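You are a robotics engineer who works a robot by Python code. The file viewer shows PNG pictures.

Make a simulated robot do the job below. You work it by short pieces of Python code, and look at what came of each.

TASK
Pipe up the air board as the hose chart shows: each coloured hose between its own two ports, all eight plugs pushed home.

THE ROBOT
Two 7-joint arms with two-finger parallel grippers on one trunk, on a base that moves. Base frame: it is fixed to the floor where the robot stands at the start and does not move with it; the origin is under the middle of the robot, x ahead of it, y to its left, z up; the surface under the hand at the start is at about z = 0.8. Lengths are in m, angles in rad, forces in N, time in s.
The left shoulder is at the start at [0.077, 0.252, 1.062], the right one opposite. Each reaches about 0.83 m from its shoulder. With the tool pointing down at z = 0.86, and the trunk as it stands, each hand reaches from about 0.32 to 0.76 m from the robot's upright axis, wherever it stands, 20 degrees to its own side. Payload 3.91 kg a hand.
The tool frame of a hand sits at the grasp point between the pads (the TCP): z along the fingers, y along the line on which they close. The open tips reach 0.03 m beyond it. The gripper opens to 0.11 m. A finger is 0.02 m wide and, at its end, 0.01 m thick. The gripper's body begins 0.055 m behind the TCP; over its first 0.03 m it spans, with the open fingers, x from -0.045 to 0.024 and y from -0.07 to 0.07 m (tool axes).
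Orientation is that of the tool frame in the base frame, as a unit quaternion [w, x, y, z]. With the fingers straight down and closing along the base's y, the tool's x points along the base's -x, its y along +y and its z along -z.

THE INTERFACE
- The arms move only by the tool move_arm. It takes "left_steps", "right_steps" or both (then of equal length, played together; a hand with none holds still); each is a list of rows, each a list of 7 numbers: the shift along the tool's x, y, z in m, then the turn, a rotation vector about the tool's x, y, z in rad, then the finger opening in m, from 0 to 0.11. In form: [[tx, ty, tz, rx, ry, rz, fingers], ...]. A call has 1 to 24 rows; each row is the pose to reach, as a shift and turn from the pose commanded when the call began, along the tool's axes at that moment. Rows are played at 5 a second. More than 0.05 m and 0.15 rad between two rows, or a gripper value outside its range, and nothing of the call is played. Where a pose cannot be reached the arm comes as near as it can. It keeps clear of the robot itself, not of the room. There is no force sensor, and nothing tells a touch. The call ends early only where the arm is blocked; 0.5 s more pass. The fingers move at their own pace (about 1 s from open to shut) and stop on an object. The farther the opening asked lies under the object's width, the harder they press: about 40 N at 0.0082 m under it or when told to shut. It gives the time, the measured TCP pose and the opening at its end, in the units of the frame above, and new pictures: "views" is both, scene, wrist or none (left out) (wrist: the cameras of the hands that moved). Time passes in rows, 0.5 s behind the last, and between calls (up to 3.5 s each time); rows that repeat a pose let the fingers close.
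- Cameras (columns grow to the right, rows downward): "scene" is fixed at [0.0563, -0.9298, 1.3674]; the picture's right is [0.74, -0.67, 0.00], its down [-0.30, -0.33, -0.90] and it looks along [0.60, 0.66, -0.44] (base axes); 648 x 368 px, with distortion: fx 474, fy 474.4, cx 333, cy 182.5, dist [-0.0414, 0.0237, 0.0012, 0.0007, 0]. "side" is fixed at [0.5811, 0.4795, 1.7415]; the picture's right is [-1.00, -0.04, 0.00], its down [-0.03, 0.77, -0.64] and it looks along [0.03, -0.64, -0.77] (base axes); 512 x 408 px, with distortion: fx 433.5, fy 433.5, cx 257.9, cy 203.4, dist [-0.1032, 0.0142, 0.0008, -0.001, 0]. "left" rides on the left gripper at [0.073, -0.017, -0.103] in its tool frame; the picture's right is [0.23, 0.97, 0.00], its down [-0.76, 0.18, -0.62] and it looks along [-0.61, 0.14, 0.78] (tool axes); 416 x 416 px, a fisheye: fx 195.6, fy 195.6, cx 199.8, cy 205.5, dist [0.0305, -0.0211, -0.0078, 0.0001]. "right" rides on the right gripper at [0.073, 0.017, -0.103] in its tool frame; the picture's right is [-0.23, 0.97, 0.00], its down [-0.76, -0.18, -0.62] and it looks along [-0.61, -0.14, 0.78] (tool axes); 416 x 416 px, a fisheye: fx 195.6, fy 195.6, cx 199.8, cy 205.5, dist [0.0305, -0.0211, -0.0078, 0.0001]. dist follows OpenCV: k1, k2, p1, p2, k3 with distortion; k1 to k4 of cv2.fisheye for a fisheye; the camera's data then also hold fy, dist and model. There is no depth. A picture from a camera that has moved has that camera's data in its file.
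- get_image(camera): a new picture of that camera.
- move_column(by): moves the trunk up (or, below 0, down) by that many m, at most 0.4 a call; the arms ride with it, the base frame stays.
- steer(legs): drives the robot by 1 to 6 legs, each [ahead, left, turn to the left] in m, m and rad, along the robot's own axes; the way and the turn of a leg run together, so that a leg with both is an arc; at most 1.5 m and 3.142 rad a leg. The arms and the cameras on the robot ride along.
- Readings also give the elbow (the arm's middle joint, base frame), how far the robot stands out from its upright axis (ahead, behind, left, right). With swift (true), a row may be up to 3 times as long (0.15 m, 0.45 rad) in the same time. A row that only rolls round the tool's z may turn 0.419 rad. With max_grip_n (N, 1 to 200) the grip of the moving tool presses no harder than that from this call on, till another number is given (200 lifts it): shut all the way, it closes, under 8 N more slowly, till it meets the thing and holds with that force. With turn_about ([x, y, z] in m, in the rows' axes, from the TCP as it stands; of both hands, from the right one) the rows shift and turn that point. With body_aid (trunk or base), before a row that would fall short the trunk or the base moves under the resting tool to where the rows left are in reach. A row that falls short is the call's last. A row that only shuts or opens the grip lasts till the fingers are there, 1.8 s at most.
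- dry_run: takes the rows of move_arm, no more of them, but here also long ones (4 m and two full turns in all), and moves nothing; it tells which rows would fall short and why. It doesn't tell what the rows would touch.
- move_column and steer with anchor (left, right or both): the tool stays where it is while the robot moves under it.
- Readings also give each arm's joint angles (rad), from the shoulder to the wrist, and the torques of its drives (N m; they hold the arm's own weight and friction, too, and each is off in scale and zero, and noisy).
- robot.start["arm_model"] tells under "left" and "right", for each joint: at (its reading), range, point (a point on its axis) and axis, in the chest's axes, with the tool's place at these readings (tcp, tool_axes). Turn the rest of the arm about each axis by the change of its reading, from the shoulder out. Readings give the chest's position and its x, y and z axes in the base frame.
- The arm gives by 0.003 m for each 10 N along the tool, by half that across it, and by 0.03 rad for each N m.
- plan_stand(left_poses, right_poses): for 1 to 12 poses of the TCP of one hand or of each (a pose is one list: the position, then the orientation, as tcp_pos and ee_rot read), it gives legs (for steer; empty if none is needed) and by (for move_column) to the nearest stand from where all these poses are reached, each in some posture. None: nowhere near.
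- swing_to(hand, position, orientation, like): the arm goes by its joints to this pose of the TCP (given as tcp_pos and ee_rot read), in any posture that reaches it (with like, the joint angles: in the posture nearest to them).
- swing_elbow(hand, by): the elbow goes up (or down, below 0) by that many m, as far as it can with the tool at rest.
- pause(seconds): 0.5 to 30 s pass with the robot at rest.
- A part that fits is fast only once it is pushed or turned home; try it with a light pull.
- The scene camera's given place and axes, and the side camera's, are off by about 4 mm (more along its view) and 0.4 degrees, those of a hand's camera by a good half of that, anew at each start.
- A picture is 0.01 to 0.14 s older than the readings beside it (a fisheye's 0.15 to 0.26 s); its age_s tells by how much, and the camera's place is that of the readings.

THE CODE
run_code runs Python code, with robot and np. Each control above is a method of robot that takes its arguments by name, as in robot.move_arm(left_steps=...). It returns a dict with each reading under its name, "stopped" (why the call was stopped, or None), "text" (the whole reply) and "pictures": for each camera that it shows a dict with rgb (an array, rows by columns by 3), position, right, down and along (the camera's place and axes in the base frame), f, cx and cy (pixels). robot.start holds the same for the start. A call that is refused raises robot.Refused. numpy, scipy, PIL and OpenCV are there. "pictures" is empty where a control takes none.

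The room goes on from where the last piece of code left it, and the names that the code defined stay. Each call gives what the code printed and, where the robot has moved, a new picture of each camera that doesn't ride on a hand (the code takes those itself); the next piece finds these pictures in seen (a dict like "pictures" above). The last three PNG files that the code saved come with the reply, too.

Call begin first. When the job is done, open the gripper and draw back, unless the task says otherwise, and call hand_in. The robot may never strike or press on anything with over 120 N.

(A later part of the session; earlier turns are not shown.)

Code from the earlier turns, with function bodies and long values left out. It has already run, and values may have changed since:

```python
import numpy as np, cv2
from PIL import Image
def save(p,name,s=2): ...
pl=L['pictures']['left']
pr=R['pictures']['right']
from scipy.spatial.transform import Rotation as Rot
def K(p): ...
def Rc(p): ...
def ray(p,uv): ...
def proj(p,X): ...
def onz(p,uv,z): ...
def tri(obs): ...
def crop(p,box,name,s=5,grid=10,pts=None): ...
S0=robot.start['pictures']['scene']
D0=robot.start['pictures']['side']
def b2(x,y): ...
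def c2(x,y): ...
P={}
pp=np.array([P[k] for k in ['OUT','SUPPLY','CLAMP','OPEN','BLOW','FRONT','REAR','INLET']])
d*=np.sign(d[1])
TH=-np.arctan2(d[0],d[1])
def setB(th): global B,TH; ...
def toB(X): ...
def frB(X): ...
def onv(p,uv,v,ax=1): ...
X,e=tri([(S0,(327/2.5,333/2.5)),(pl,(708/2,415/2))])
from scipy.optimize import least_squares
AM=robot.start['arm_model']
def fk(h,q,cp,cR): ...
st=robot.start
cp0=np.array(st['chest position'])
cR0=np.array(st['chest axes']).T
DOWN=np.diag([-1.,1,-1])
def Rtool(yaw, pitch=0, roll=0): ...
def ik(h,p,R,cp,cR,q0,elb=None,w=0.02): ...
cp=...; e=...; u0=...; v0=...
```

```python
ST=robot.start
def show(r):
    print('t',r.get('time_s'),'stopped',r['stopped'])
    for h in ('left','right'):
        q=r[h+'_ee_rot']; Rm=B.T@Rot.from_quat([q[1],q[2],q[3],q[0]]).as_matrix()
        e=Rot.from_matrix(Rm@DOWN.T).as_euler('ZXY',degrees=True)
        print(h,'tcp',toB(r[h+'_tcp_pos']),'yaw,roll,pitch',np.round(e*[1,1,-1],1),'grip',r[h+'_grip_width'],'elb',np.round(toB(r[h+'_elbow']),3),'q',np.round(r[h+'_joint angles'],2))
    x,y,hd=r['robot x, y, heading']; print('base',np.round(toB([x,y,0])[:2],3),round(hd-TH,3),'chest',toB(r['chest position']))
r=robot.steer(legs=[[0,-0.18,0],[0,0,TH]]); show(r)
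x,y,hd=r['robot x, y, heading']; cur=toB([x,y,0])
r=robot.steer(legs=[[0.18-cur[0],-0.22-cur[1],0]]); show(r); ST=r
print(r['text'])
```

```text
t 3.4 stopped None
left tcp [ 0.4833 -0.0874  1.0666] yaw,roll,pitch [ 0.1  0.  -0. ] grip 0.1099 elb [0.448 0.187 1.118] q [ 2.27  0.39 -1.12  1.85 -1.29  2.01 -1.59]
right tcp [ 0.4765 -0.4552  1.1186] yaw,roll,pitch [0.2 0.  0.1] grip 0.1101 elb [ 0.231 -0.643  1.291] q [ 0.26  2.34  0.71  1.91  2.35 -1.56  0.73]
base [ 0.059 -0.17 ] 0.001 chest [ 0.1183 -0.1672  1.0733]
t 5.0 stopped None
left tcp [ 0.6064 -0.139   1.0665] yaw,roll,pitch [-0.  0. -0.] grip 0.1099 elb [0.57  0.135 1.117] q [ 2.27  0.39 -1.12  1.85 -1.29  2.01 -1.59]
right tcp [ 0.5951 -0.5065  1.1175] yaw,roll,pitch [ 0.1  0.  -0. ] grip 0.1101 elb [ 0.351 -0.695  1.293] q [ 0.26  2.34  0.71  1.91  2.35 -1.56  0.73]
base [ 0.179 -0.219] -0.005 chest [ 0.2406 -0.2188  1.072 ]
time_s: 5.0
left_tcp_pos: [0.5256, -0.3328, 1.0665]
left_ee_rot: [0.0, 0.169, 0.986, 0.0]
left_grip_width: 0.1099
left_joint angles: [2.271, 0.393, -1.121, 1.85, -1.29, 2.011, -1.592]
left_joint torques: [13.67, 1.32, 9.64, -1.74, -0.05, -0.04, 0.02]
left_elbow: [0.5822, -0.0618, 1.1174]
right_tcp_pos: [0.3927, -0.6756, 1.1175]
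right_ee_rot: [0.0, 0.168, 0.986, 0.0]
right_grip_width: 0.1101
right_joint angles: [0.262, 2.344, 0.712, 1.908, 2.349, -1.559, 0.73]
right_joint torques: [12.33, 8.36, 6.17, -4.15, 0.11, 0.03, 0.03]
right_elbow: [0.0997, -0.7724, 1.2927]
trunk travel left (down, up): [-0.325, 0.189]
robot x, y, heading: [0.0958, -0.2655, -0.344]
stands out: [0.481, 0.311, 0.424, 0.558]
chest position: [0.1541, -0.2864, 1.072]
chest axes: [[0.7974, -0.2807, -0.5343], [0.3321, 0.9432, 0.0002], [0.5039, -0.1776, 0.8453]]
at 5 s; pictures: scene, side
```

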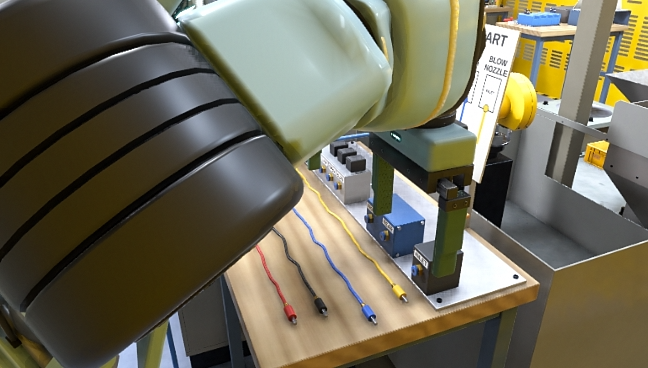

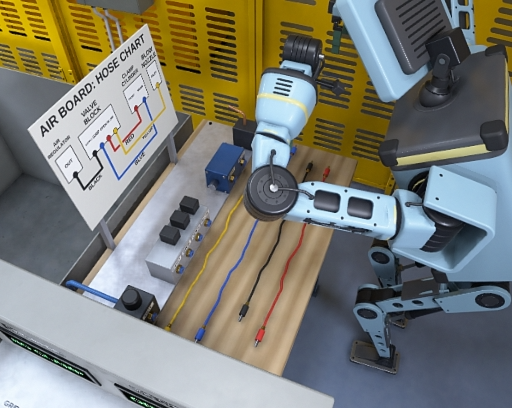

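```python
def pose(h,r=None):
    r=r or ST; q=r[h+'_ee_rot']
    return toB(r[h+'_tcp_pos']), B.T@Rot.from_quat([q[1],q[2],q[3],q[0]]).as_matrix()
def quat(Rb):
    q=Rot.from_matrix(B@Rb).as_quat(); return [float(q[3]),float(q[0]),float(q[1]),float(q[2])]
GR={'left':0.11,'right':0.11}
def chest(r=None):
    r=r or ST
    return toB(r['chest position']), B.T@np.array(r['chest axes']).T
def mkrows(h,wps,step=0.03,rstep=0.12,g=None,n=None):
    p0,R0=pose(h); pa,Ra=p0,R0; rows=[]
    g=GR[h] if g is None else g
    for p,R in wps:
        p=pa if p is None else np.array(p,float); R=Ra if R is None else R
        rv=Rot.from_matrix(Ra.T@R).as_rotvec()
        k=n or max(1,int(np.ceil(max(np.linalg.norm(p-pa)/step,np.linalg.norm(rv)/rstep))))
        for i in range(1,k+1):
            pi=pa+(p-pa)*i/k; Ri=Ra@Rot.from_rotvec(rv*i/k).as_matrix()
            rows.append([*(R0.T@(pi-p0)),*Rot.from_matrix(R0.T@Ri).as_rotvec(),g])
        pa,Ra=p,R
    return [[float(x) for x in r] for r in rows]
def go(h,p=None,R=None,g=None,step=0.03,rstep=0.12,fix=0,**kw):
    global ST
    if g is not None: GR[h]=g
    p0,R0=pose(h); p=p0 if p is None else np.array(p,float); R=R0 if R is None else R
    while True:
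        rows=mkrows(h,[(p,R)],step,rstep); more=len(rows)>24
        ST=robot.move_arm(**{h+'_steps':rows[:24]},**kw)
        if ST['stopped']: print('STOPPED',ST['stopped']); return False
        if not more: break
    for i in range(fix):
        a,b=pose(h)
        if np.linalg.norm(a-p)<0.0007 and np.linalg.norm(Rot.from_matrix(b.T@R).as_rotvec())<0.004: break
        ST=robot.move_arm(**{h+'_steps':mkrows(h,[(p,R)],step,rstep)},**kw)
    return True
def grip(h,g,**kw):
    global ST
    GR[h]=g; ST=robot.move_arm(**{h+'_steps':[[0,0,0,0,0,0,g]]*2},**kw); return ST[h+'_grip_width']
def dry(h,wps):
    r=robot.dry_run(**{h+'_steps':mkrows(h,wps,n=3)}); print(r['text'])
def swing(h,p,R,like=None):
    global ST
    kw={} if like is None else {'like':[float(x) for x in like]}
    ST=robot.swing_to(hand=h,position=[float(x) for x in frB(p)],orientation=quat(R),**kw)
    if ST['stopped']: print('STOPPED',ST['stopped'])
LOG=[]
def pic(c):
    p=dict(robot.get_image(camera=c)['pictures'][c]); p['cam']=c
    if c in('left','right'): p['tp'],p['tR']=pose(c); p['g']=ST[c+'_grip_width']
    p['id']=len(LOG); LOG.append(p); return p
go('left',(0.58,0.0,1.08),Rtool(0)); show(ST)
cp,cR=chest()
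tp=np.array([0.6,0.08,1.05])
q,e,pts=ik('left',tp,Rtool(0),cp,cR,np.array([2.0,1.0,-1.5,1.3,1.5,-1.5,0.5]),1.13); print(q,e,pts)
try:
    swing('left',tp,Rtool(0),q); show(ST)
except robot.Refused as ex: print('refused',ex)
```

```text
t 6.5 stopped None
left tcp [0.5775 0.0015 1.079 ] yaw,roll,pitch [-0.  -0.1  0. ] grip 0.1099 elb [0.472 0.269 1.156] q [ 2.51  0.87 -1.33  2.05 -1.09  1.9  -1.85]
right tcp [ 0.5945 -0.5065  1.118 ] yaw,roll,pitch [0.1 0.  0.1] grip 0.1101 elb [ 0.354 -0.693  1.292] q [ 0.26  2.34  0.71  1.91  2.35 -1.56  0.73]
base [ 0.179 -0.219] -0.005 chest [ 0.2401 -0.2187  1.0717]
[ 2.4921  1.0734 -1.4212  2.028   1.9453 -1.9015  1.0306] 2.819343634672573e-07 [[ 0.2569 -0.0367  1.061 ]
 [ 0.2569  0.0333  1.061 ]
 [ 0.3015  0.1211  1.0777]
 [ 0.4283  0.3118  1.13  ]
 [ 0.4983  0.2495  1.1722]
 [ 0.5999  0.08    1.2401]
 [ 0.6     0.08    1.1851]]
t 12.5 stopped None
left tcp [0.5997 0.0792 1.0505] yaw,roll,pitch [-0.   0.1  0.1] grip 0.1099 elb [0.427 0.31  1.137] q [ 2.52  1.08 -1.47  2.03  1.94 -1.88  1.02]
right tcp [ 0.5947 -0.5065  1.1179] yaw,roll,pitch [ 0.1  0.  -0. ] grip 0.1101 elb [ 0.351 -0.696  1.294] q [ 0.26  2.34  0.71  1.92  2.35 -1.55  0.73]
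base [ 0.179 -0.219] -0.005 chest [ 0.2395 -0.2191  1.0778]
at 13 s; pictures: scene, side
```

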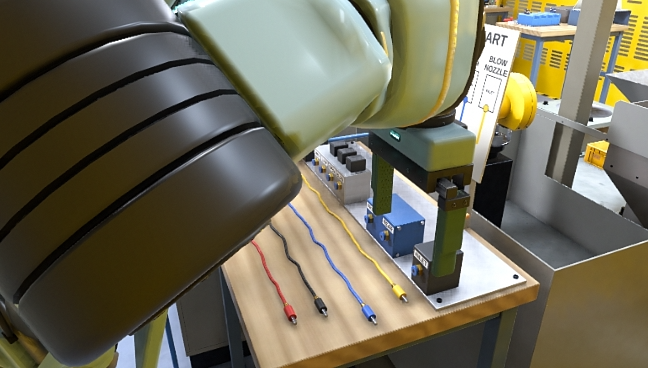

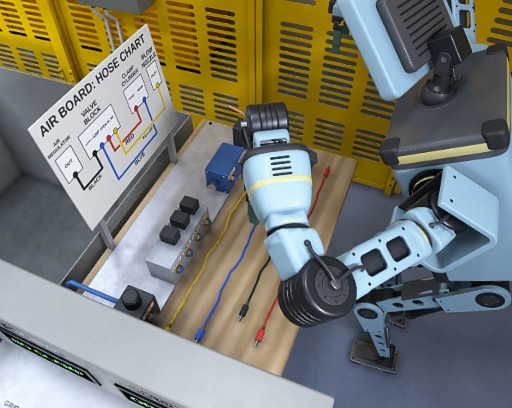

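```python
d2r=np.pi/180
go('left',(0.69,0.12,0.98),Rtool(0,15*d2r)); show(ST)
a1=pic('left')
go('left',(0.70,0.15,0.90),Rtool(0,30*d2r),fix=1); show(ST)
a2=pic('left')
save(a1,'a.png',2.5); save(a2,'b.png',2.5)
crop(a2,(110,130,310,260),'c.png',6,20)
```

```text
t 14.0 stopped None
left tcp [0.6903 0.1199 0.9791] yaw,roll,pitch [ 0.  0. 15.] grip 0.1099 elb [0.418 0.327 1.097] q [ 2.32  1.15 -1.51  1.96  1.55 -1.58  0.81]
right tcp [ 0.5947 -0.5066  1.1179] yaw,roll,pitch [0.1 0.  0.1] grip 0.1101 elb [ 0.351 -0.696  1.294] q [ 0.26  2.34  0.71  1.92  2.35 -1.55  0.73]
base [ 0.179 -0.219] -0.005 chest [ 0.2396 -0.2192  1.0778]
t 15.4 stopped None
left tcp [0.7001 0.1508 0.9002] yaw,roll,pitch [-0.1  0.2 29.8] grip 0.1099 elb [0.369 0.348 1.069] q [ 2.17  1.32 -1.62  2.11  1.18 -1.21  0.87]
right tcp [ 0.5947 -0.5065  1.1179] yaw,roll,pitch [ 0.1  0.  -0. ] grip 0.1101 elb [ 0.353 -0.697  1.292] q [ 0.26  2.34  0.71  1.91  2.35 -1.55  0.73]
base [ 0.179 -0.219] -0.005 chest [ 0.2406 -0.2192  1.0759]
at 15 s; pictures: scene, side, a.png, b.png, c.png
```

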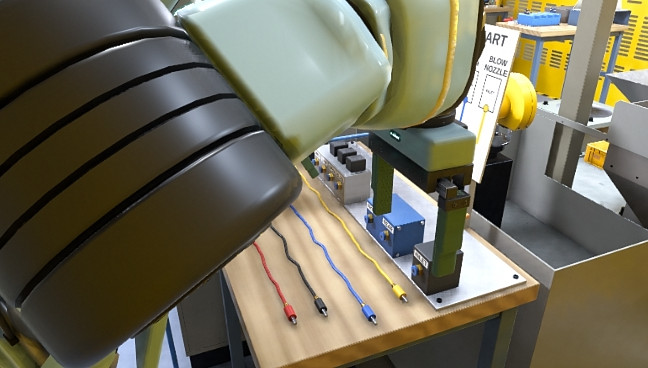

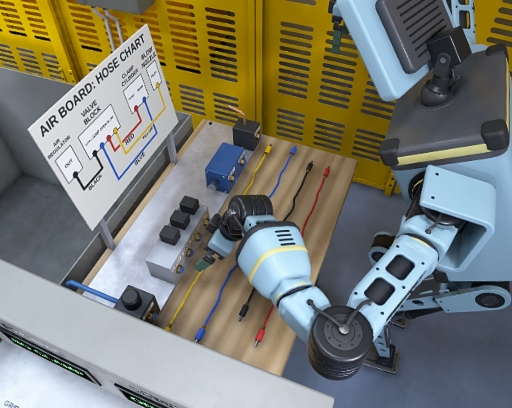

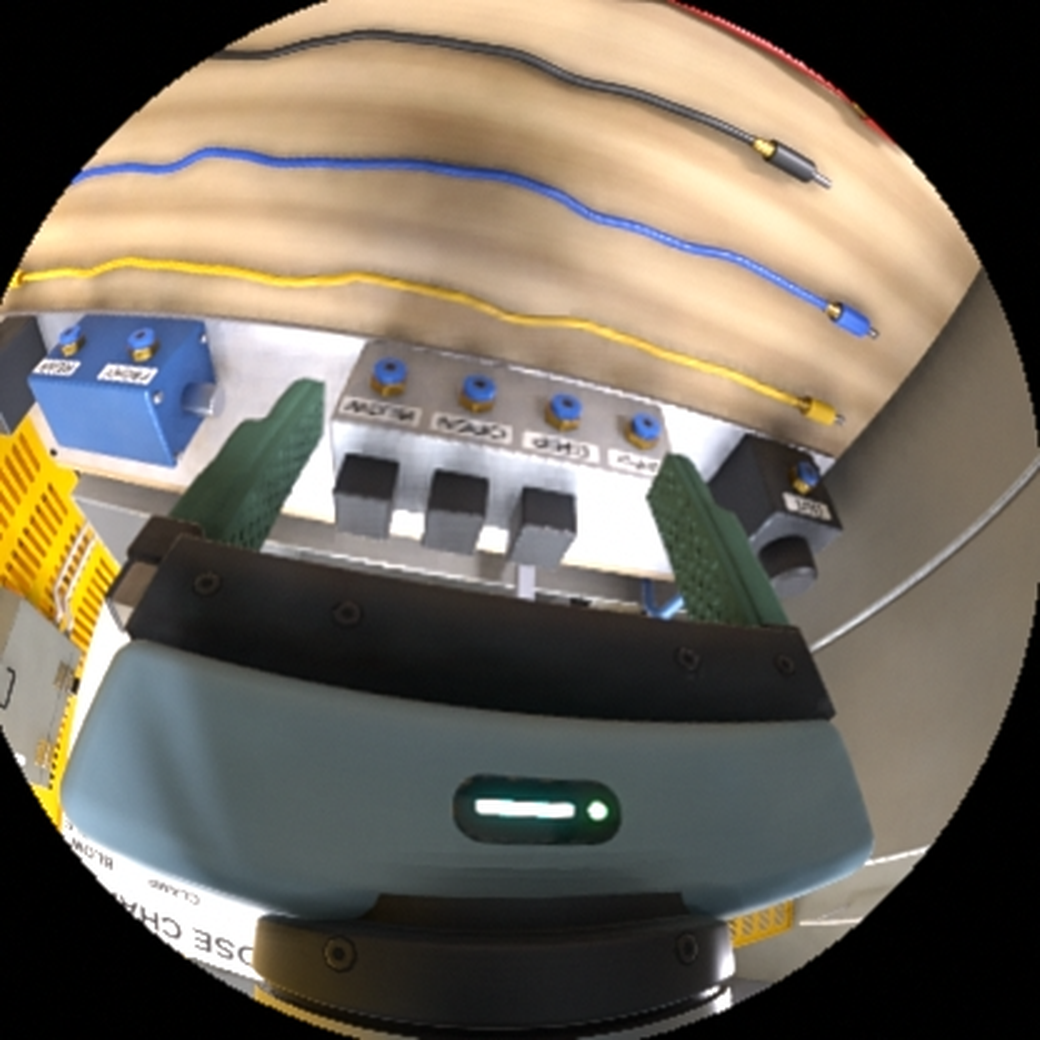

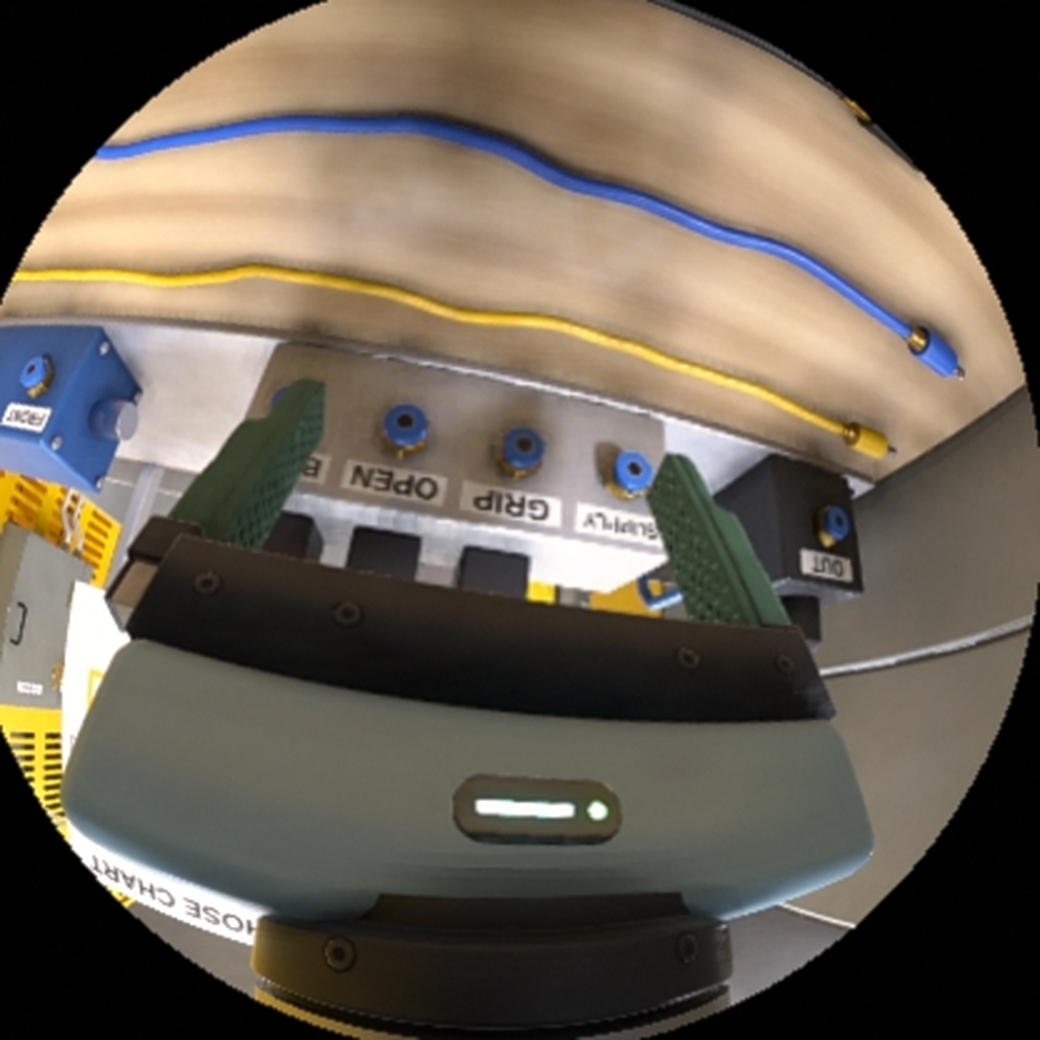

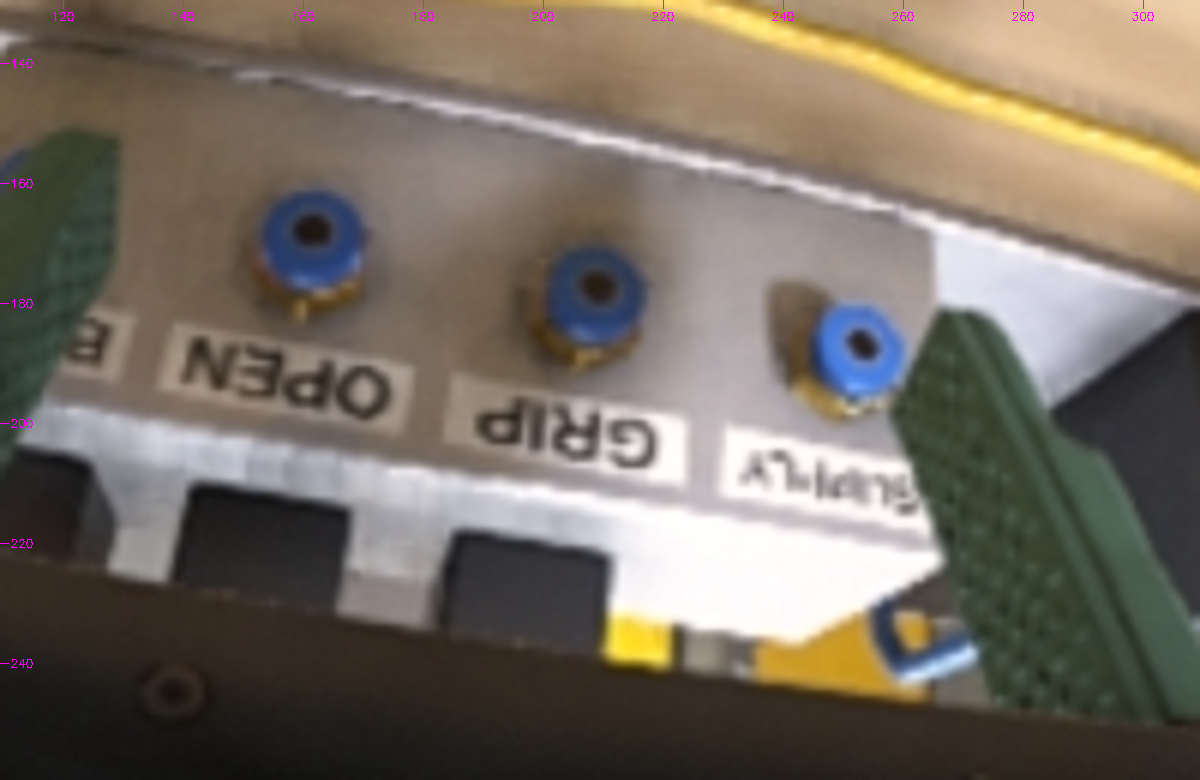

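```python
go('left',(0.70,0.08,1.0),Rtool(0,40*d2r)); 
go('left',(0.87,0.08,1.12),Rtool(0,70*d2r)); show(ST)
c1=pic('left')
def rect(p,o,ex,ey,w,h,res,name=None):
    # o: bench point at picture centre; ex right, ey down
    xs=(np.arange(int(w/res))+.5)*res-w/2; ys=(np.arange(int(h/res))+.5)*res-h/2
    X=np.array(o)+xs[None,:,None]*np.array(ex,float)+ys[:,None,None]*np.array(ey,float)
    uv=proj(p,frB(X.reshape(-1,3))).reshape(len(ys),len(xs),2).astype(np.float32)
    im=cv2.remap(np.ascontiguousarray(p['rgb']),uv[...,0],uv[...,1],cv2.INTER_CUBIC)
    if name: Image.fromarray(im).save(name)
    return im
rect(c1,(0.99,0.04,1.08),(0,-1,0),(-0.14,0,-0.99),0.46,0.32,0.0004,'a.png')
go('left',(0.87,-0.06,1.12),Rtool(0,70*d2r)); show(ST)
c2_=pic('left')
rect(c2_,(0.99,0.04,1.08),(0,-1,0),(-0.14,0,-0.99),0.46,0.32,0.0004,'b.png');
```

```text
t 18.8 stopped None
left tcp [0.87   0.0805 1.1206] yaw,roll,pitch [ 0.2 -0.  69.8] grip 0.1099 elb [0.472 0.283 1.114] q [ 2.35  0.94 -1.5   1.76  0.76 -1.01  1.04]
right tcp [ 0.5937 -0.5057  1.1192] yaw,roll,pitch [ 0.1  0.  -0. ] grip 0.1101 elb [ 0.353 -0.695  1.294] q [ 0.26  2.35  0.7   1.91  2.35 -1.55  0.73]
base [ 0.179 -0.219] -0.005 chest [ 0.2407 -0.2196  1.0761]
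t 20.3 stopped None
left tcp [ 0.8701 -0.0615  1.1201] yaw,roll,pitch [ 0.1 -0.3 70.4] grip 0.1099 elb [0.54  0.201 1.124] q [ 2.31  0.62 -1.47  1.74  0.62 -1.24  1.25]
right tcp [ 0.5941 -0.5059  1.1189] yaw,roll,pitch [ 0.1  0.  -0. ] grip 0.1101 elb [ 0.353 -0.698  1.297] q [ 0.25  2.34  0.7   1.92  2.34 -1.54  0.73]
base [ 0.179 -0.219] -0.005 chest [ 0.239  -0.2197  1.079 ]
at 20 s; pictures: scene, side, a.png, b.png
```

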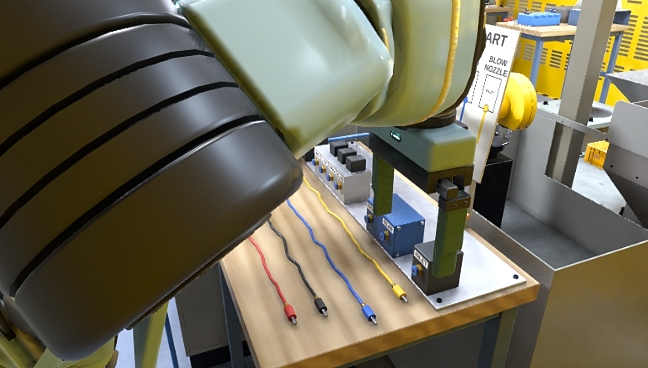

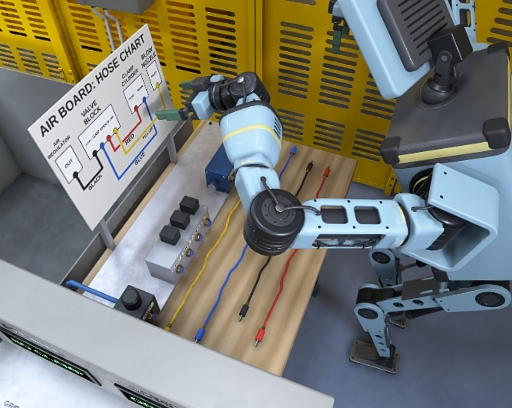

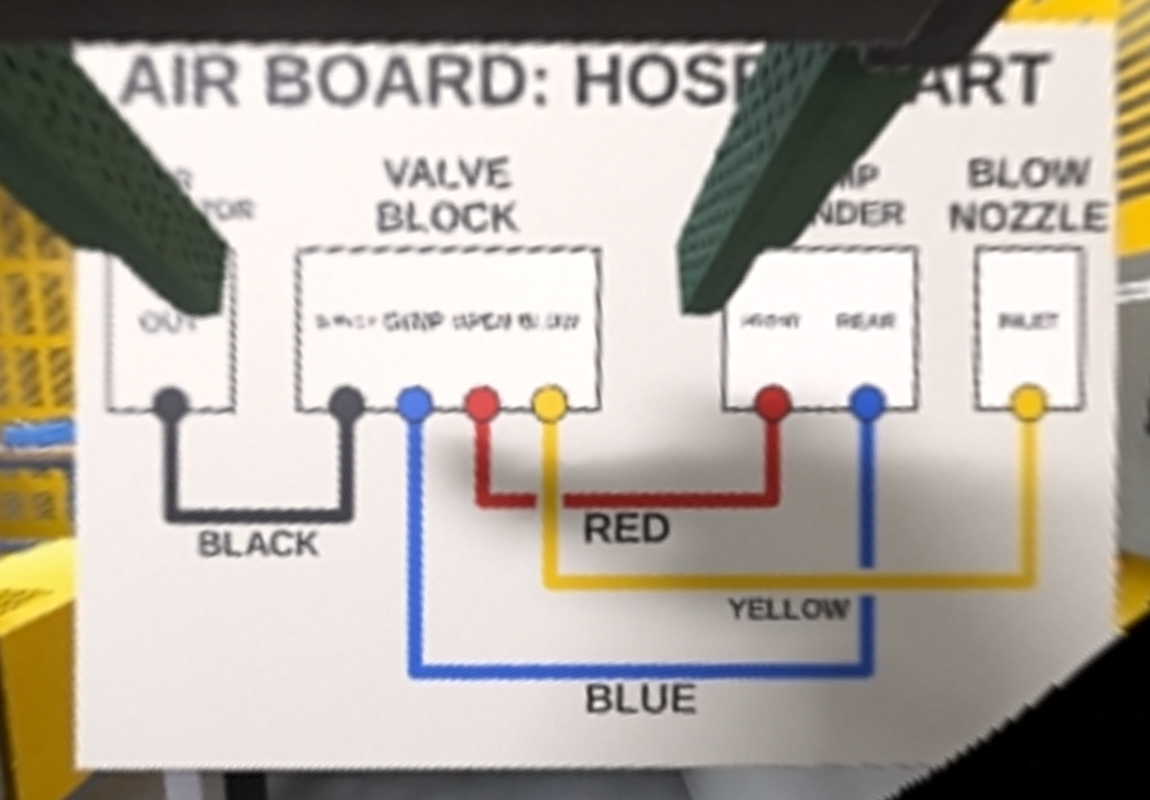

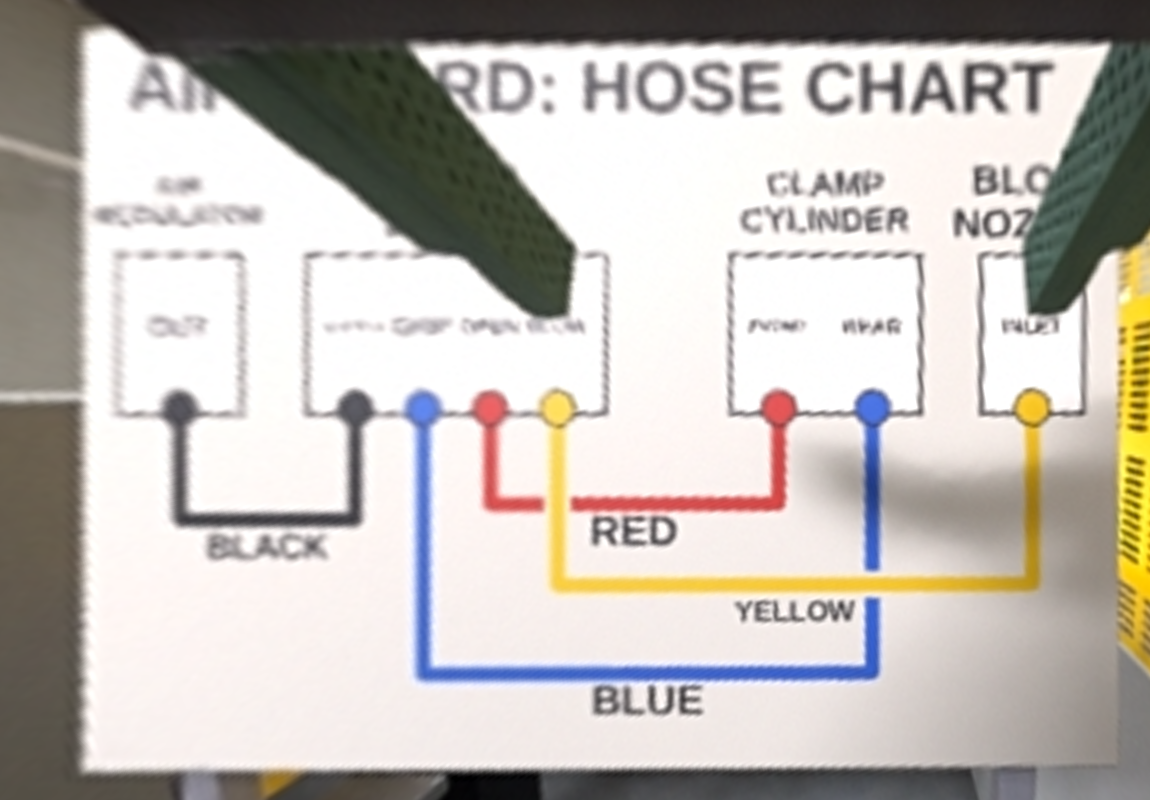

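```python
def rest(t=0.5):
    global ST
    ST=robot.pause(seconds=t)
def look(h,p,yaw,pitch,roll=0,g=None):
    ok=go(h,p,Rtool(yaw*d2r,pitch*d2r,roll*d2r),g=g); rest()
    print(h,np.round(pose(h)[0],4),'elb',np.round(toB(ST[h+'_elbow']),3),np.round(ST[h+'_joint angles'],2))
    return pic(h)
go('left',(0.72,-0.06,1.02),Rtool(0,40*d2r))
VL=[]
for a in [((0.70,-0.12,0.90),0,30),((0.685,-0.05,0.91),-35,25),((0.685,-0.08,0.91),35,35),((0.70,0.10,0.885),0,42),((0.685,0.07,0.91),-35,25),((0.70,0.12,0.91),0,15,15),((0.70,0.14,0.90),0,25,-15),((0.685,0.16,0.91),35,30),((0.70,0.20,0.89),0,20),((0.695,0.29,0.91),25,25)]:
    VL.append(look('left',*a))
PORT={'OUT':[0.756,0.353,0.858],'SUPPLY':[0.756,0.2232,0.858],'GRIP':[0.756,0.1732,0.858],'OPEN':[0.756,0.123,0.858],'BLOW':[0.756,0.073,0.858],'FRONT':[0.756,-0.094,0.858],'REAR':[0.756,-0.1635,0.858],'INLET':[0.756,-0.285,0.858]}
PORT={k:np.array(v) for k,v in PORT.items()}
def portsheet(V,name,keys=None):
    rows=[]
    for p in V:
        row=[]
        for k in keys or PORT:
            im=rect(p,PORT[k],(0,-1,0),(0,0,-1),0.03,0.03,0.00025).copy()
            cv2.drawMarker(im,(60,60),(0,255,0),cv2.MARKER_CROSS,7,1); row.append(im)
        rows.append(np.hstack(row))
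    Image.fromarray(np.vstack(rows)).save(name)
portsheet(VL,'a.png')
```

```text
left [ 0.6999 -0.1207  0.899 ] elb [0.552 0.184 1.063] [ 2.12  0.56 -1.57  2.06  1.04 -1.53  1.51]
left [ 0.6858 -0.0507  0.9085] elb [0.489 0.271 1.071] [ 2.14  0.89 -1.54  2.12  1.34 -1.25  0.66]
left [ 0.6842 -0.0795  0.9116] elb [0.561 0.166 1.095] [ 2.23  0.5  -1.67  2.06  1.11 -1.82  2.13]
left [0.7004 0.0987 0.886 ] elb [0.387 0.341 1.074] [ 2.25  1.26 -1.84  2.26  0.81 -1.09  1.23]
left [0.6836 0.0718 0.9091] elb [0.4   0.336 1.092] [ 2.35  1.21 -1.8   2.1   1.5  -1.09  0.3 ]
left [0.7012 0.1191 0.911 ] elb [0.451 0.302 1.121] [ 2.46  1.01 -1.91  1.99  1.35 -1.51  0.94]
left [0.6995 0.1398 0.8985] elb [0.358 0.35  1.079] [ 2.33  1.34 -1.8   2.02  1.5  -1.02  0.76]
left [0.6862 0.1611 0.9103] elb [0.399 0.332 1.102] [ 2.41  1.2  -1.88  2.15  1.11 -1.48  1.59]
left [0.6995 0.1986 0.8906] elb [0.366 0.346 1.085] [ 2.36  1.32 -1.84  1.93  1.4  -1.23  0.64]
left [0.6947 0.2906 0.9093] elb [0.328 0.361 1.081] [ 2.35  1.44 -1.78  1.87  1.26 -1.3   0.92]
at 44 s; pictures: scene, side, a.png
```

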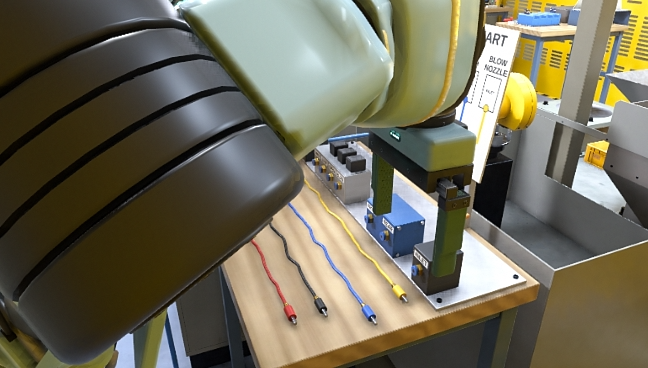

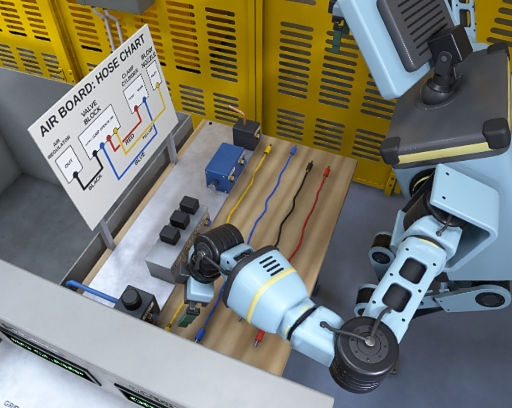

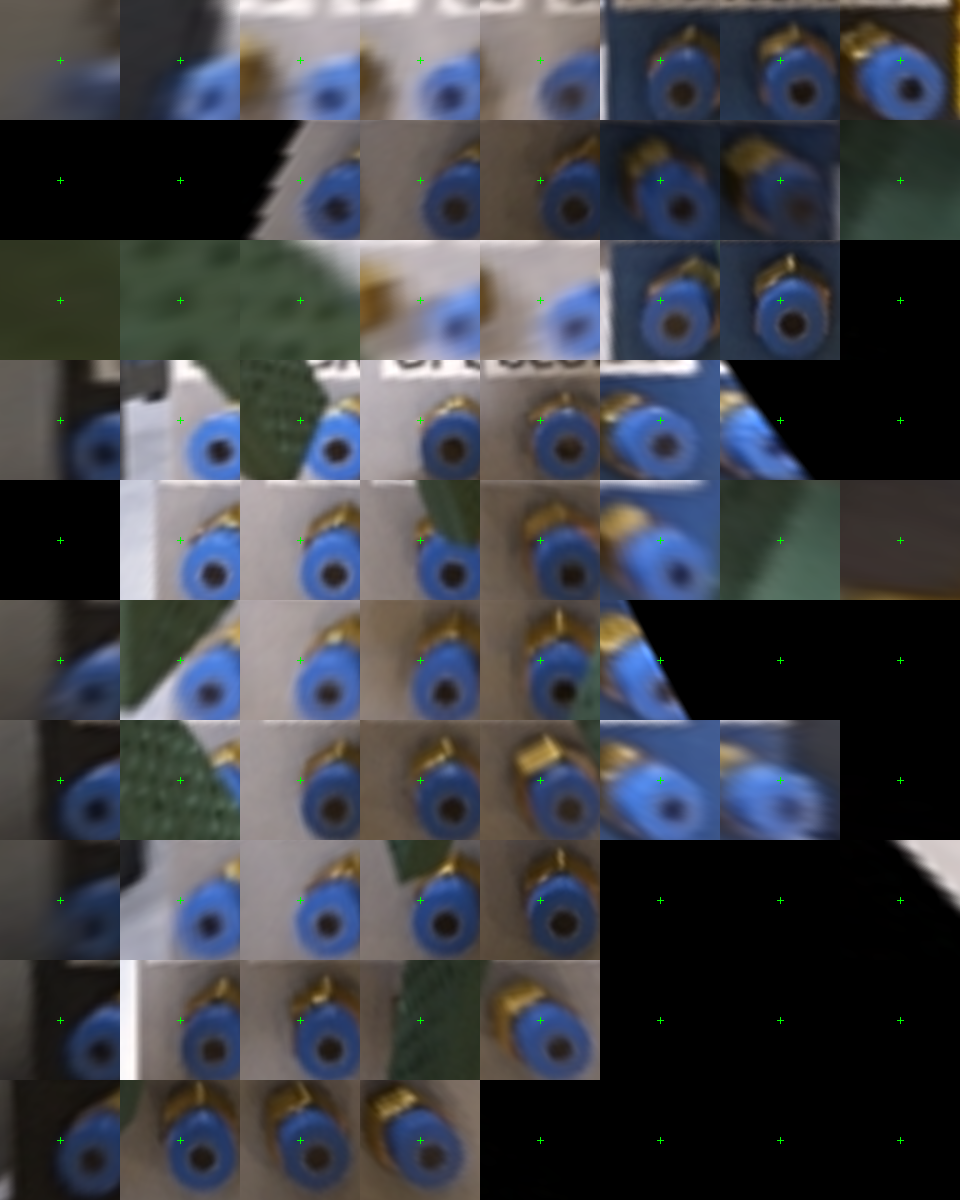

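```python
from scipy import ndimage as ndi
for k in PORT: PORT[k]=PORT[k]+[0,-0.0065,-0.008]
def findhole(p,X,rad=0.005):
    res=0.00025; im=rect(p,X,(0,-1,0),(0,0,-1),0.03,0.03,res).astype(float)
    b=im[...,2]; bl=im[...,2]-im[...,0]
    yy,xx=np.mgrid[-30:31,-30:31]*res; rr=np.hypot(xx,yy)
    disc=(rr<0.0024)*1.; ring=((rr>0.004)&(rr<0.006))*1.
    sc=cv2.filter2D(b,-1,ring/ring.sum()-disc/disc.sum())
    Y,Xx=(np.mgrid[0:120,0:120]+.5)*res-0.015
    sc[np.hypot(Xx,Y)>rad]=-1e3
    j,i=np.unravel_index(sc.argmax(),sc.shape); cx,cy=Xx[j,i],Y[j,i]
    for it in range(4):
        r2=np.hypot(Xx-cx,Y-cy); rg=(r2>0.0042)&(r2<0.0058)
        hi=np.median(b[rg]); lo=b[r2<0.0012].mean()
        w=np.clip((hi-b)/(hi-lo+1e-6)-0.25,0,0.5)*(r2<0.0045)
        if w.sum()<1e-6: return None
        cx,cy=(w*Xx).sum()/w.sum(),(w*Y).sum()/w.sum()
    if np.percentile(bl[rg],3)<20 or lo>0.62*hi: return None
    return proj(p,frB(X+[0,-cx,-cy]))
def camtool(p):
    return p['tR'].T@(toB(p['position'])-p['tp']), p['tR'].T@B.T@Rc(p).T
for p in VL[:4]: print(camtool(p)[0],Rot.from_matrix(camtool(p)[1]).as_rotvec())
def collect(V):
    obs=[]
    for p in V:
        for k,X in PORT.items():
            d=X-toB(p['position']); 
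            if np.linalg.norm(d)>0.27 or d[0]/np.linalg.norm(d)<0.45: continue
            uv=proj(p,frB(X))
            if np.hypot(*(uv-[200,205]))>185: continue
            f=findhole(p,X)
            if f is not None: obs.append((p['id'],k,f))
    return obs
OBS=collect(VL); print(len(OBS))
for k in PORT:
    o=[(LOG[i],uv) for i,kk,uv in OBS if kk==k]
    if len(o)>1:
        X,e=tri(o); print(k,toB(X),e)
```

```text
[ 0.0736 -0.0174 -0.102 ] [-0.5654 -0.4498  1.2865]
[ 0.0721 -0.0161 -0.1043] [-0.5675 -0.4502  1.2865]
[ 0.0726 -0.0174 -0.1024] [-0.5659 -0.4529  1.2885]
[ 0.072  -0.0159 -0.1013] [-0.5661 -0.45    1.285 ]
32
OUT [0.7693 0.3556 0.8411] [[-0.3, 0.5], [0.4, -0.4]]
SUPPLY [0.7582 0.2163 0.8491] [[1.0, 0.2], [0.8, 1.1], [-0.4, 1.1], [-0.8, -1.0], [0.9, 0.5], [-0.0, -2.3]]
GRIP [0.7584 0.1662 0.8491] [[1.0, 0.0], [1.2, 1.2], [-0.6, 1.2], [-0.8, -1.1], [0.7, 0.3], [-0.0, -2.2]]
OPEN [0.7562 0.1153 0.8501] [[0.7, -0.2], [0.6, 0.1], [0.7, 0.8], [-1.1, 0.5], [0.5, 0.1], [-0.5, -1.7]]
BLOW [0.7572 0.0658 0.8497] [[0.3, -0.3], [1.1, 1.0], [0.6, 0.4], [-0.3, -1.5], [-0.9, -0.2]]
FRONT [ 0.7571 -0.0987  0.8501] [[0.6, 1.3], [1.2, 0.0], [-0.8, -0.9], [-0.9, -0.7]]
REAR [ 0.7449 -0.1667  0.8576] [[0.1, 1.2], [0.3, -1.3]]
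at 44 s; pictures: none, as the robot has not moved
```

```python
VL.append(look('left',(0.71,0.315,0.90),10,20))
go('left',(0.70,0.22,1.0),Rtool(0,20*d2r))
go('right',(0.66,-0.33,1.0),Rtool(0,15*d2r)); show(ST)
VR=[]
for a in [((0.70,-0.29,0.895),0,25),((0.685,-0.25,0.91),-35,25),((0.70,-0.22,0.91),0,15,15),((0.685,-0.25,0.91),35,35),((0.70,-0.15,0.885),0,42),((0.70,-0.13,0.90),0,20,-15),((0.685,-0.12,0.91),-30,25),((0.685,-0.08,0.91),35,25)]:
    VR.append(look('right',*a))
portsheet(VR,'a.png')
save(VR[0],'b.png',2.5)
```

```text
left [0.7104 0.3161 0.8999] elb [0.343 0.358 1.078] [ 2.36  1.4  -1.8   1.67  1.45 -1.25  0.46]
t 51.2 stopped None
left tcp [0.6988 0.2199 1.0006] yaw,roll,pitch [-0.1 -0.1 20. ] grip 0.1099 elb [0.361 0.344 1.108] q [ 2.5   1.31 -1.68  1.84  1.56 -1.49  0.52]
right tcp [ 0.6632 -0.3306  0.9998] yaw,roll,pitch [-0.2  0.1 14.9] grip 0.1101 elb [ 0.535 -0.629  1.175] q [-0.66  2.56  1.52  1.98  1.64 -1.53  1.4 ]
base [ 0.179 -0.219] -0.005 chest [ 0.2387 -0.2179  1.0801]
right [ 0.6634 -0.3307  0.9994] elb [ 0.534 -0.629  1.17 ] [-0.66  2.56  1.51  1.98  1.65 -1.53  1.4 ]
right [ 0.6623 -0.3305  0.9992] elb [ 0.535 -0.626  1.171] [-0.65  2.56  1.51  1.99  1.64 -1.53  1.42]
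right [ 0.6627 -0.33    0.9983] elb [ 0.533 -0.628  1.169] [-0.66  2.56  1.51  1.99  1.64 -1.52  1.42]
right [ 0.6675 -0.3197  0.983 ] elb [ 0.539 -0.633  1.15 ] [-0.74  2.56  1.55  2.02  1.52 -1.5   1.37]
right [ 0.6672 -0.3196  0.983 ] elb [ 0.538 -0.63   1.152] [-0.74  2.56  1.54  2.03  1.52 -1.5   1.38]
right [ 0.6683 -0.3195  0.9824] elb [ 0.538 -0.628  1.154] [-0.72  2.56  1.52  2.02  1.53 -1.48  1.37]
right [ 0.6683 -0.3194  0.9824] elb [ 0.536 -0.63   1.152] [-0.72  2.56  1.52  2.02  1.53 -1.48  1.38]
right [ 0.6693 -0.318   0.9797] elb [ 0.543 -0.627  1.144] [-0.76  2.56  1.57  2.02  1.51 -1.52  1.38]
at 59 s; pictures: scene, side, a.png, b.png
```

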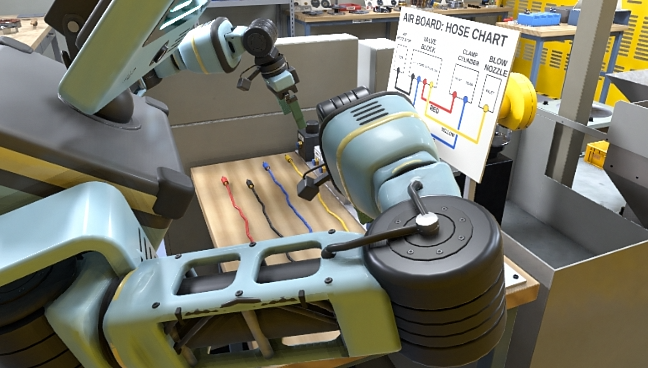

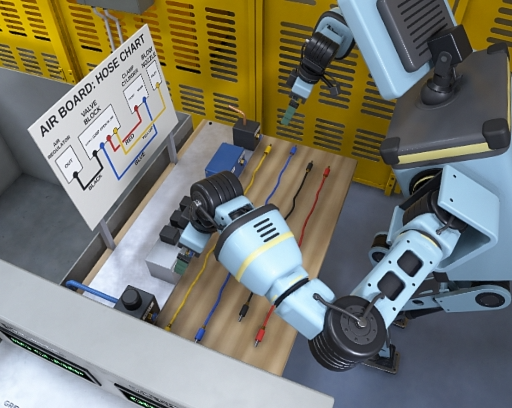

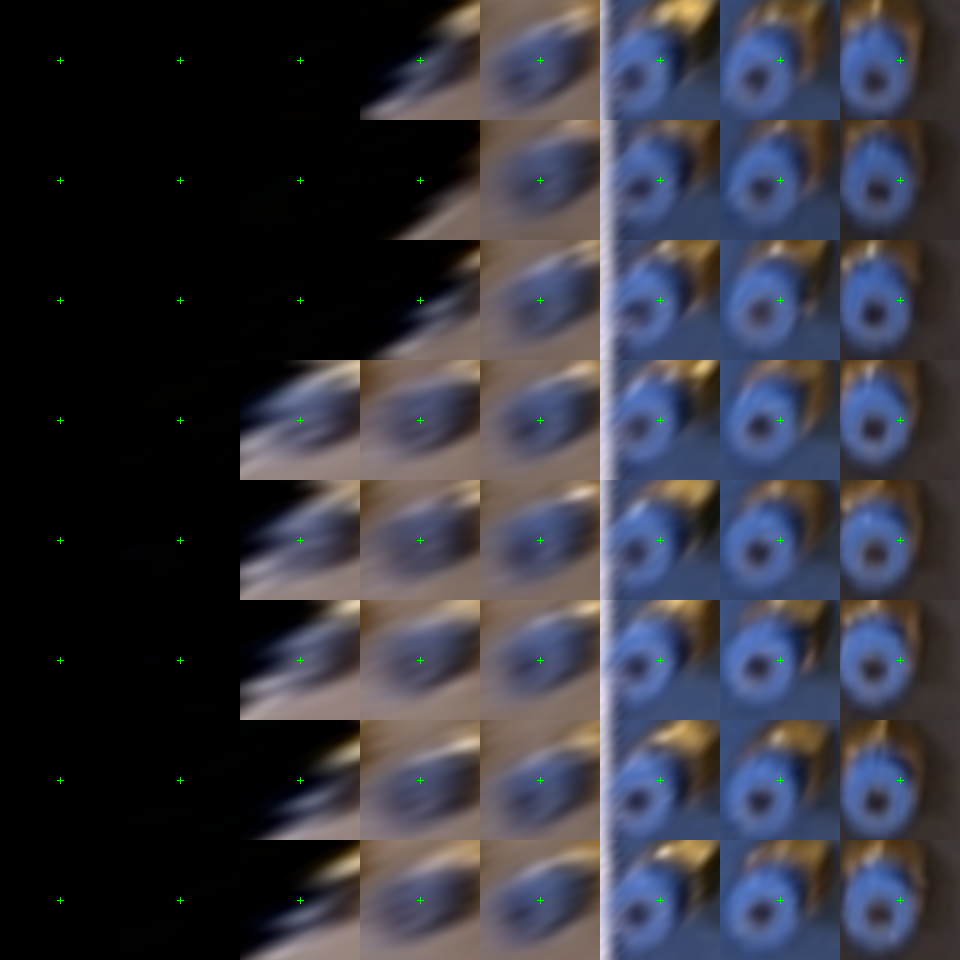

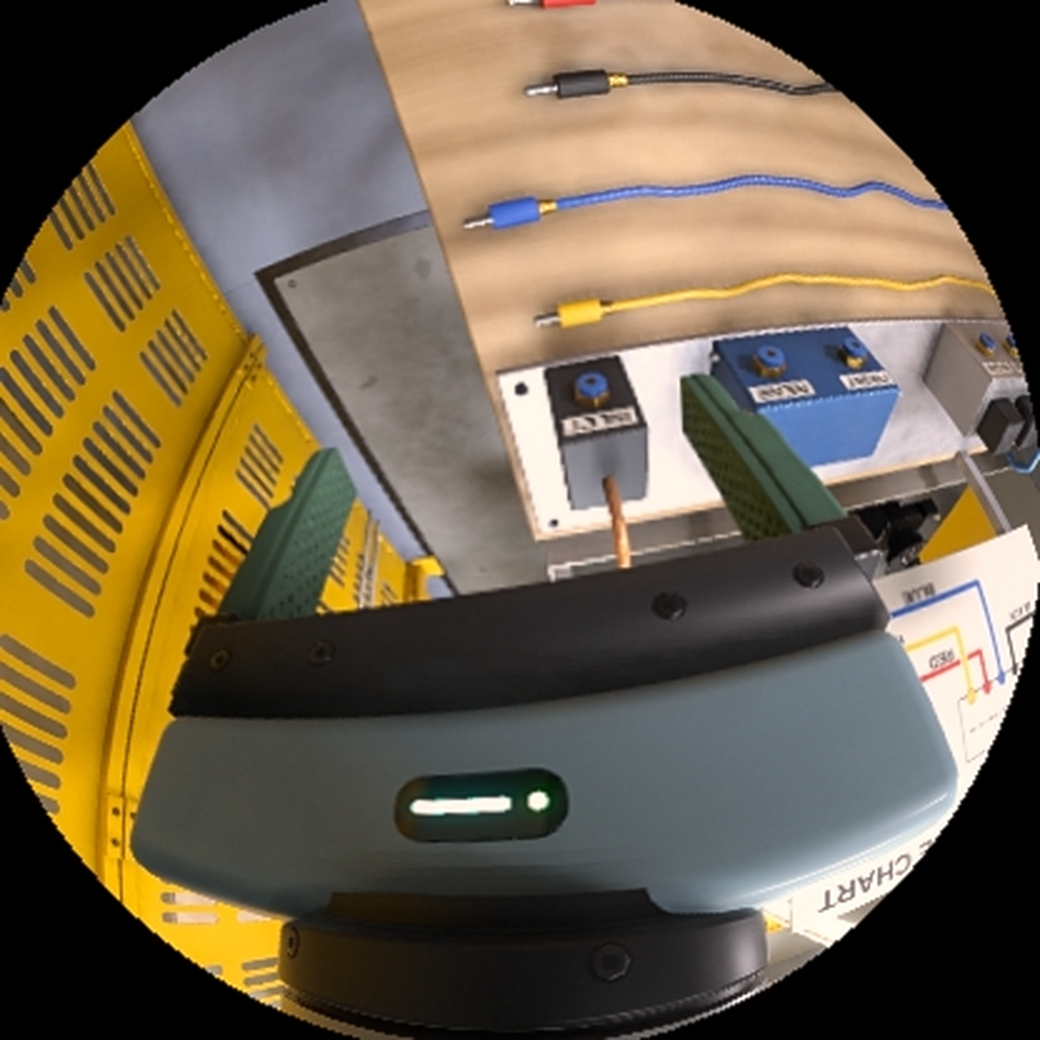

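```python
_go=go
def go(h,p=None,R=None,**kw):
    ok=_go(h,p,R,**kw); a,b=pose(h)
    if p is not None and np.linalg.norm(a-np.array(p))>0.006 or R is not None and np.linalg.norm(Rot.from_matrix(b.T@R).as_rotvec())>0.04:
        print('SHORT',h,a,p,[l for l in ST['text'].split('\n') if not l.startswith(('left_','right_','chest','robot x','stands','trunk','time'))]); return False
    return ok
go('right',(0.62,-0.45,1.08),Rtool(0,10*d2r)); show(ST)
cp,cR=chest(); qn=np.array(ST['right_joint angles'])
rng=np.random.default_rng(0); rg=np.array(AM['right']['range']); sols=[]
tp=np.array([0.62,-0.45,1.08])
for i in range(30):
    q,e,pts=ik('right',tp,Rtool(0,10*d2r),cp,cR,rng.uniform(rg[:,0],rg[:,1]),1.12)
    if e<1e-3 and not any(np.abs(q-s).max()<0.3 for s in sols): sols.append(q); print(np.round(q,2),np.round(pts[3],3))
```

```text
t 60.5 stopped None
left tcp [0.6999 0.219  0.9998] yaw,roll,pitch [-0.1 -0.1 19.9] grip 0.1099 elb [0.362 0.348 1.11 ] q [ 2.5   1.31 -1.68  1.84  1.56 -1.48  0.52]
right tcp [ 0.6188 -0.4529  1.0805] yaw,roll,pitch [ 0.4  0.5 10. ] grip 0.1101 elb [ 0.455 -0.719  1.174] q [-0.55  2.22  1.66  2.05  1.88 -1.76  1.16]
base [ 0.179 -0.219] -0.005 chest [ 0.2387 -0.2196  1.0811]
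[-0.87  2.29  2.04  2.04 -1.37  1.98 -1.91] [ 0.491 -0.704  1.12 ]
[ 2.27  0.85 -1.1   2.04 -1.37  1.98 -1.91] [ 0.491 -0.704  1.12 ]
[-0.86  2.29  2.04  2.04  1.78 -1.98  1.23] [ 0.491 -0.704  1.121]
[ 2.27  0.85 -1.1   2.04  1.78 -1.98  1.23] [ 0.491 -0.704  1.12 ]
at 60 s; pictures: scene, side
```

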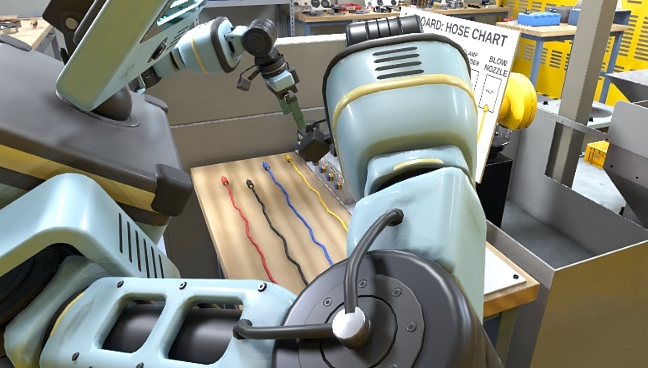

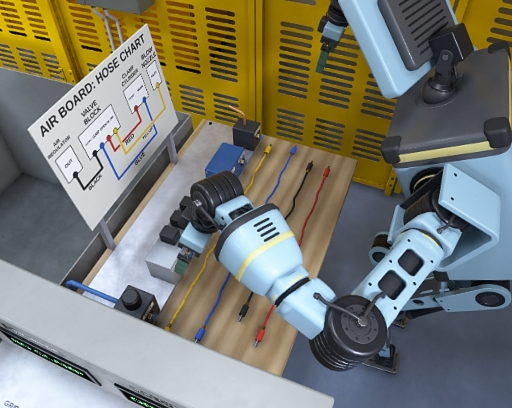

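```python
tp=np.array([0.58,-0.6,1.02])
go('right',tp,Rtool(0,10*d2r)); show(ST)
cp,cR=chest()
q,e,pts=ik('right',tp,Rtool(0,10*d2r),cp,cR,np.array([2.27,0.85,-1.1,2.04,1.78,-1.98,1.23]),1.09); print(q,e,pts[3])
qn=np.array(ST['right_joint angles'])
for t in np.linspace(0,1,7):
    a,b,pts=fk('right',qn+(q-qn)*t,cp,cR); print(np.round(a,2),np.round(pts[3],2),np.round(pts[5],2))
```

```text
t 62.2 stopped None
left tcp [0.7    0.2189 1.0002] yaw,roll,pitch [-0.1 -0.1 20. ] grip 0.1099 elb [0.36  0.345 1.106] q [ 2.5   1.31 -1.68  1.83  1.56 -1.49  0.52]
right tcp [ 0.5805 -0.598   1.0206] yaw,roll,pitch [-0.1 -0.1  9.8] grip 0.1101 elb [ 0.331 -0.794  1.105] q [-0.56  1.73  1.57  2.19  1.77 -1.76  0.8 ]
base [ 0.179 -0.219] -0.005 chest [ 0.2391 -0.2196  1.0781]
[ 2.2868  1.4011 -1.2566  2.1899  1.7452 -1.8143  0.8102] 3.1177846236393484e-07 [ 0.3381 -0.7948  1.0899]
[ 0.58 -0.6   1.02] [ 0.33 -0.8   1.1 ] [ 0.55 -0.6   1.21]
[ 0.57 -0.63  1.02] [ 0.3  -0.8   1.11] [ 0.53 -0.62  1.21]
[ 0.56 -0.64  1.02] [ 0.29 -0.8   1.1 ] [ 0.52 -0.64  1.21]
[ 0.56 -0.65  1.01] [ 0.28 -0.8   1.08] [ 0.52 -0.65  1.2 ]
[ 0.56 -0.63  1.01] [ 0.3  -0.8   1.07] [ 0.53 -0.64  1.19]
[ 0.57 -0.61  1.01] [ 0.32 -0.8   1.07] [ 0.54 -0.63  1.2 ]
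[ 0.58 -0.6   1.02] [ 0.34 -0.79  1.09] [ 0.55 -0.6   1.21]
at 62 s; pictures: scene, side
```

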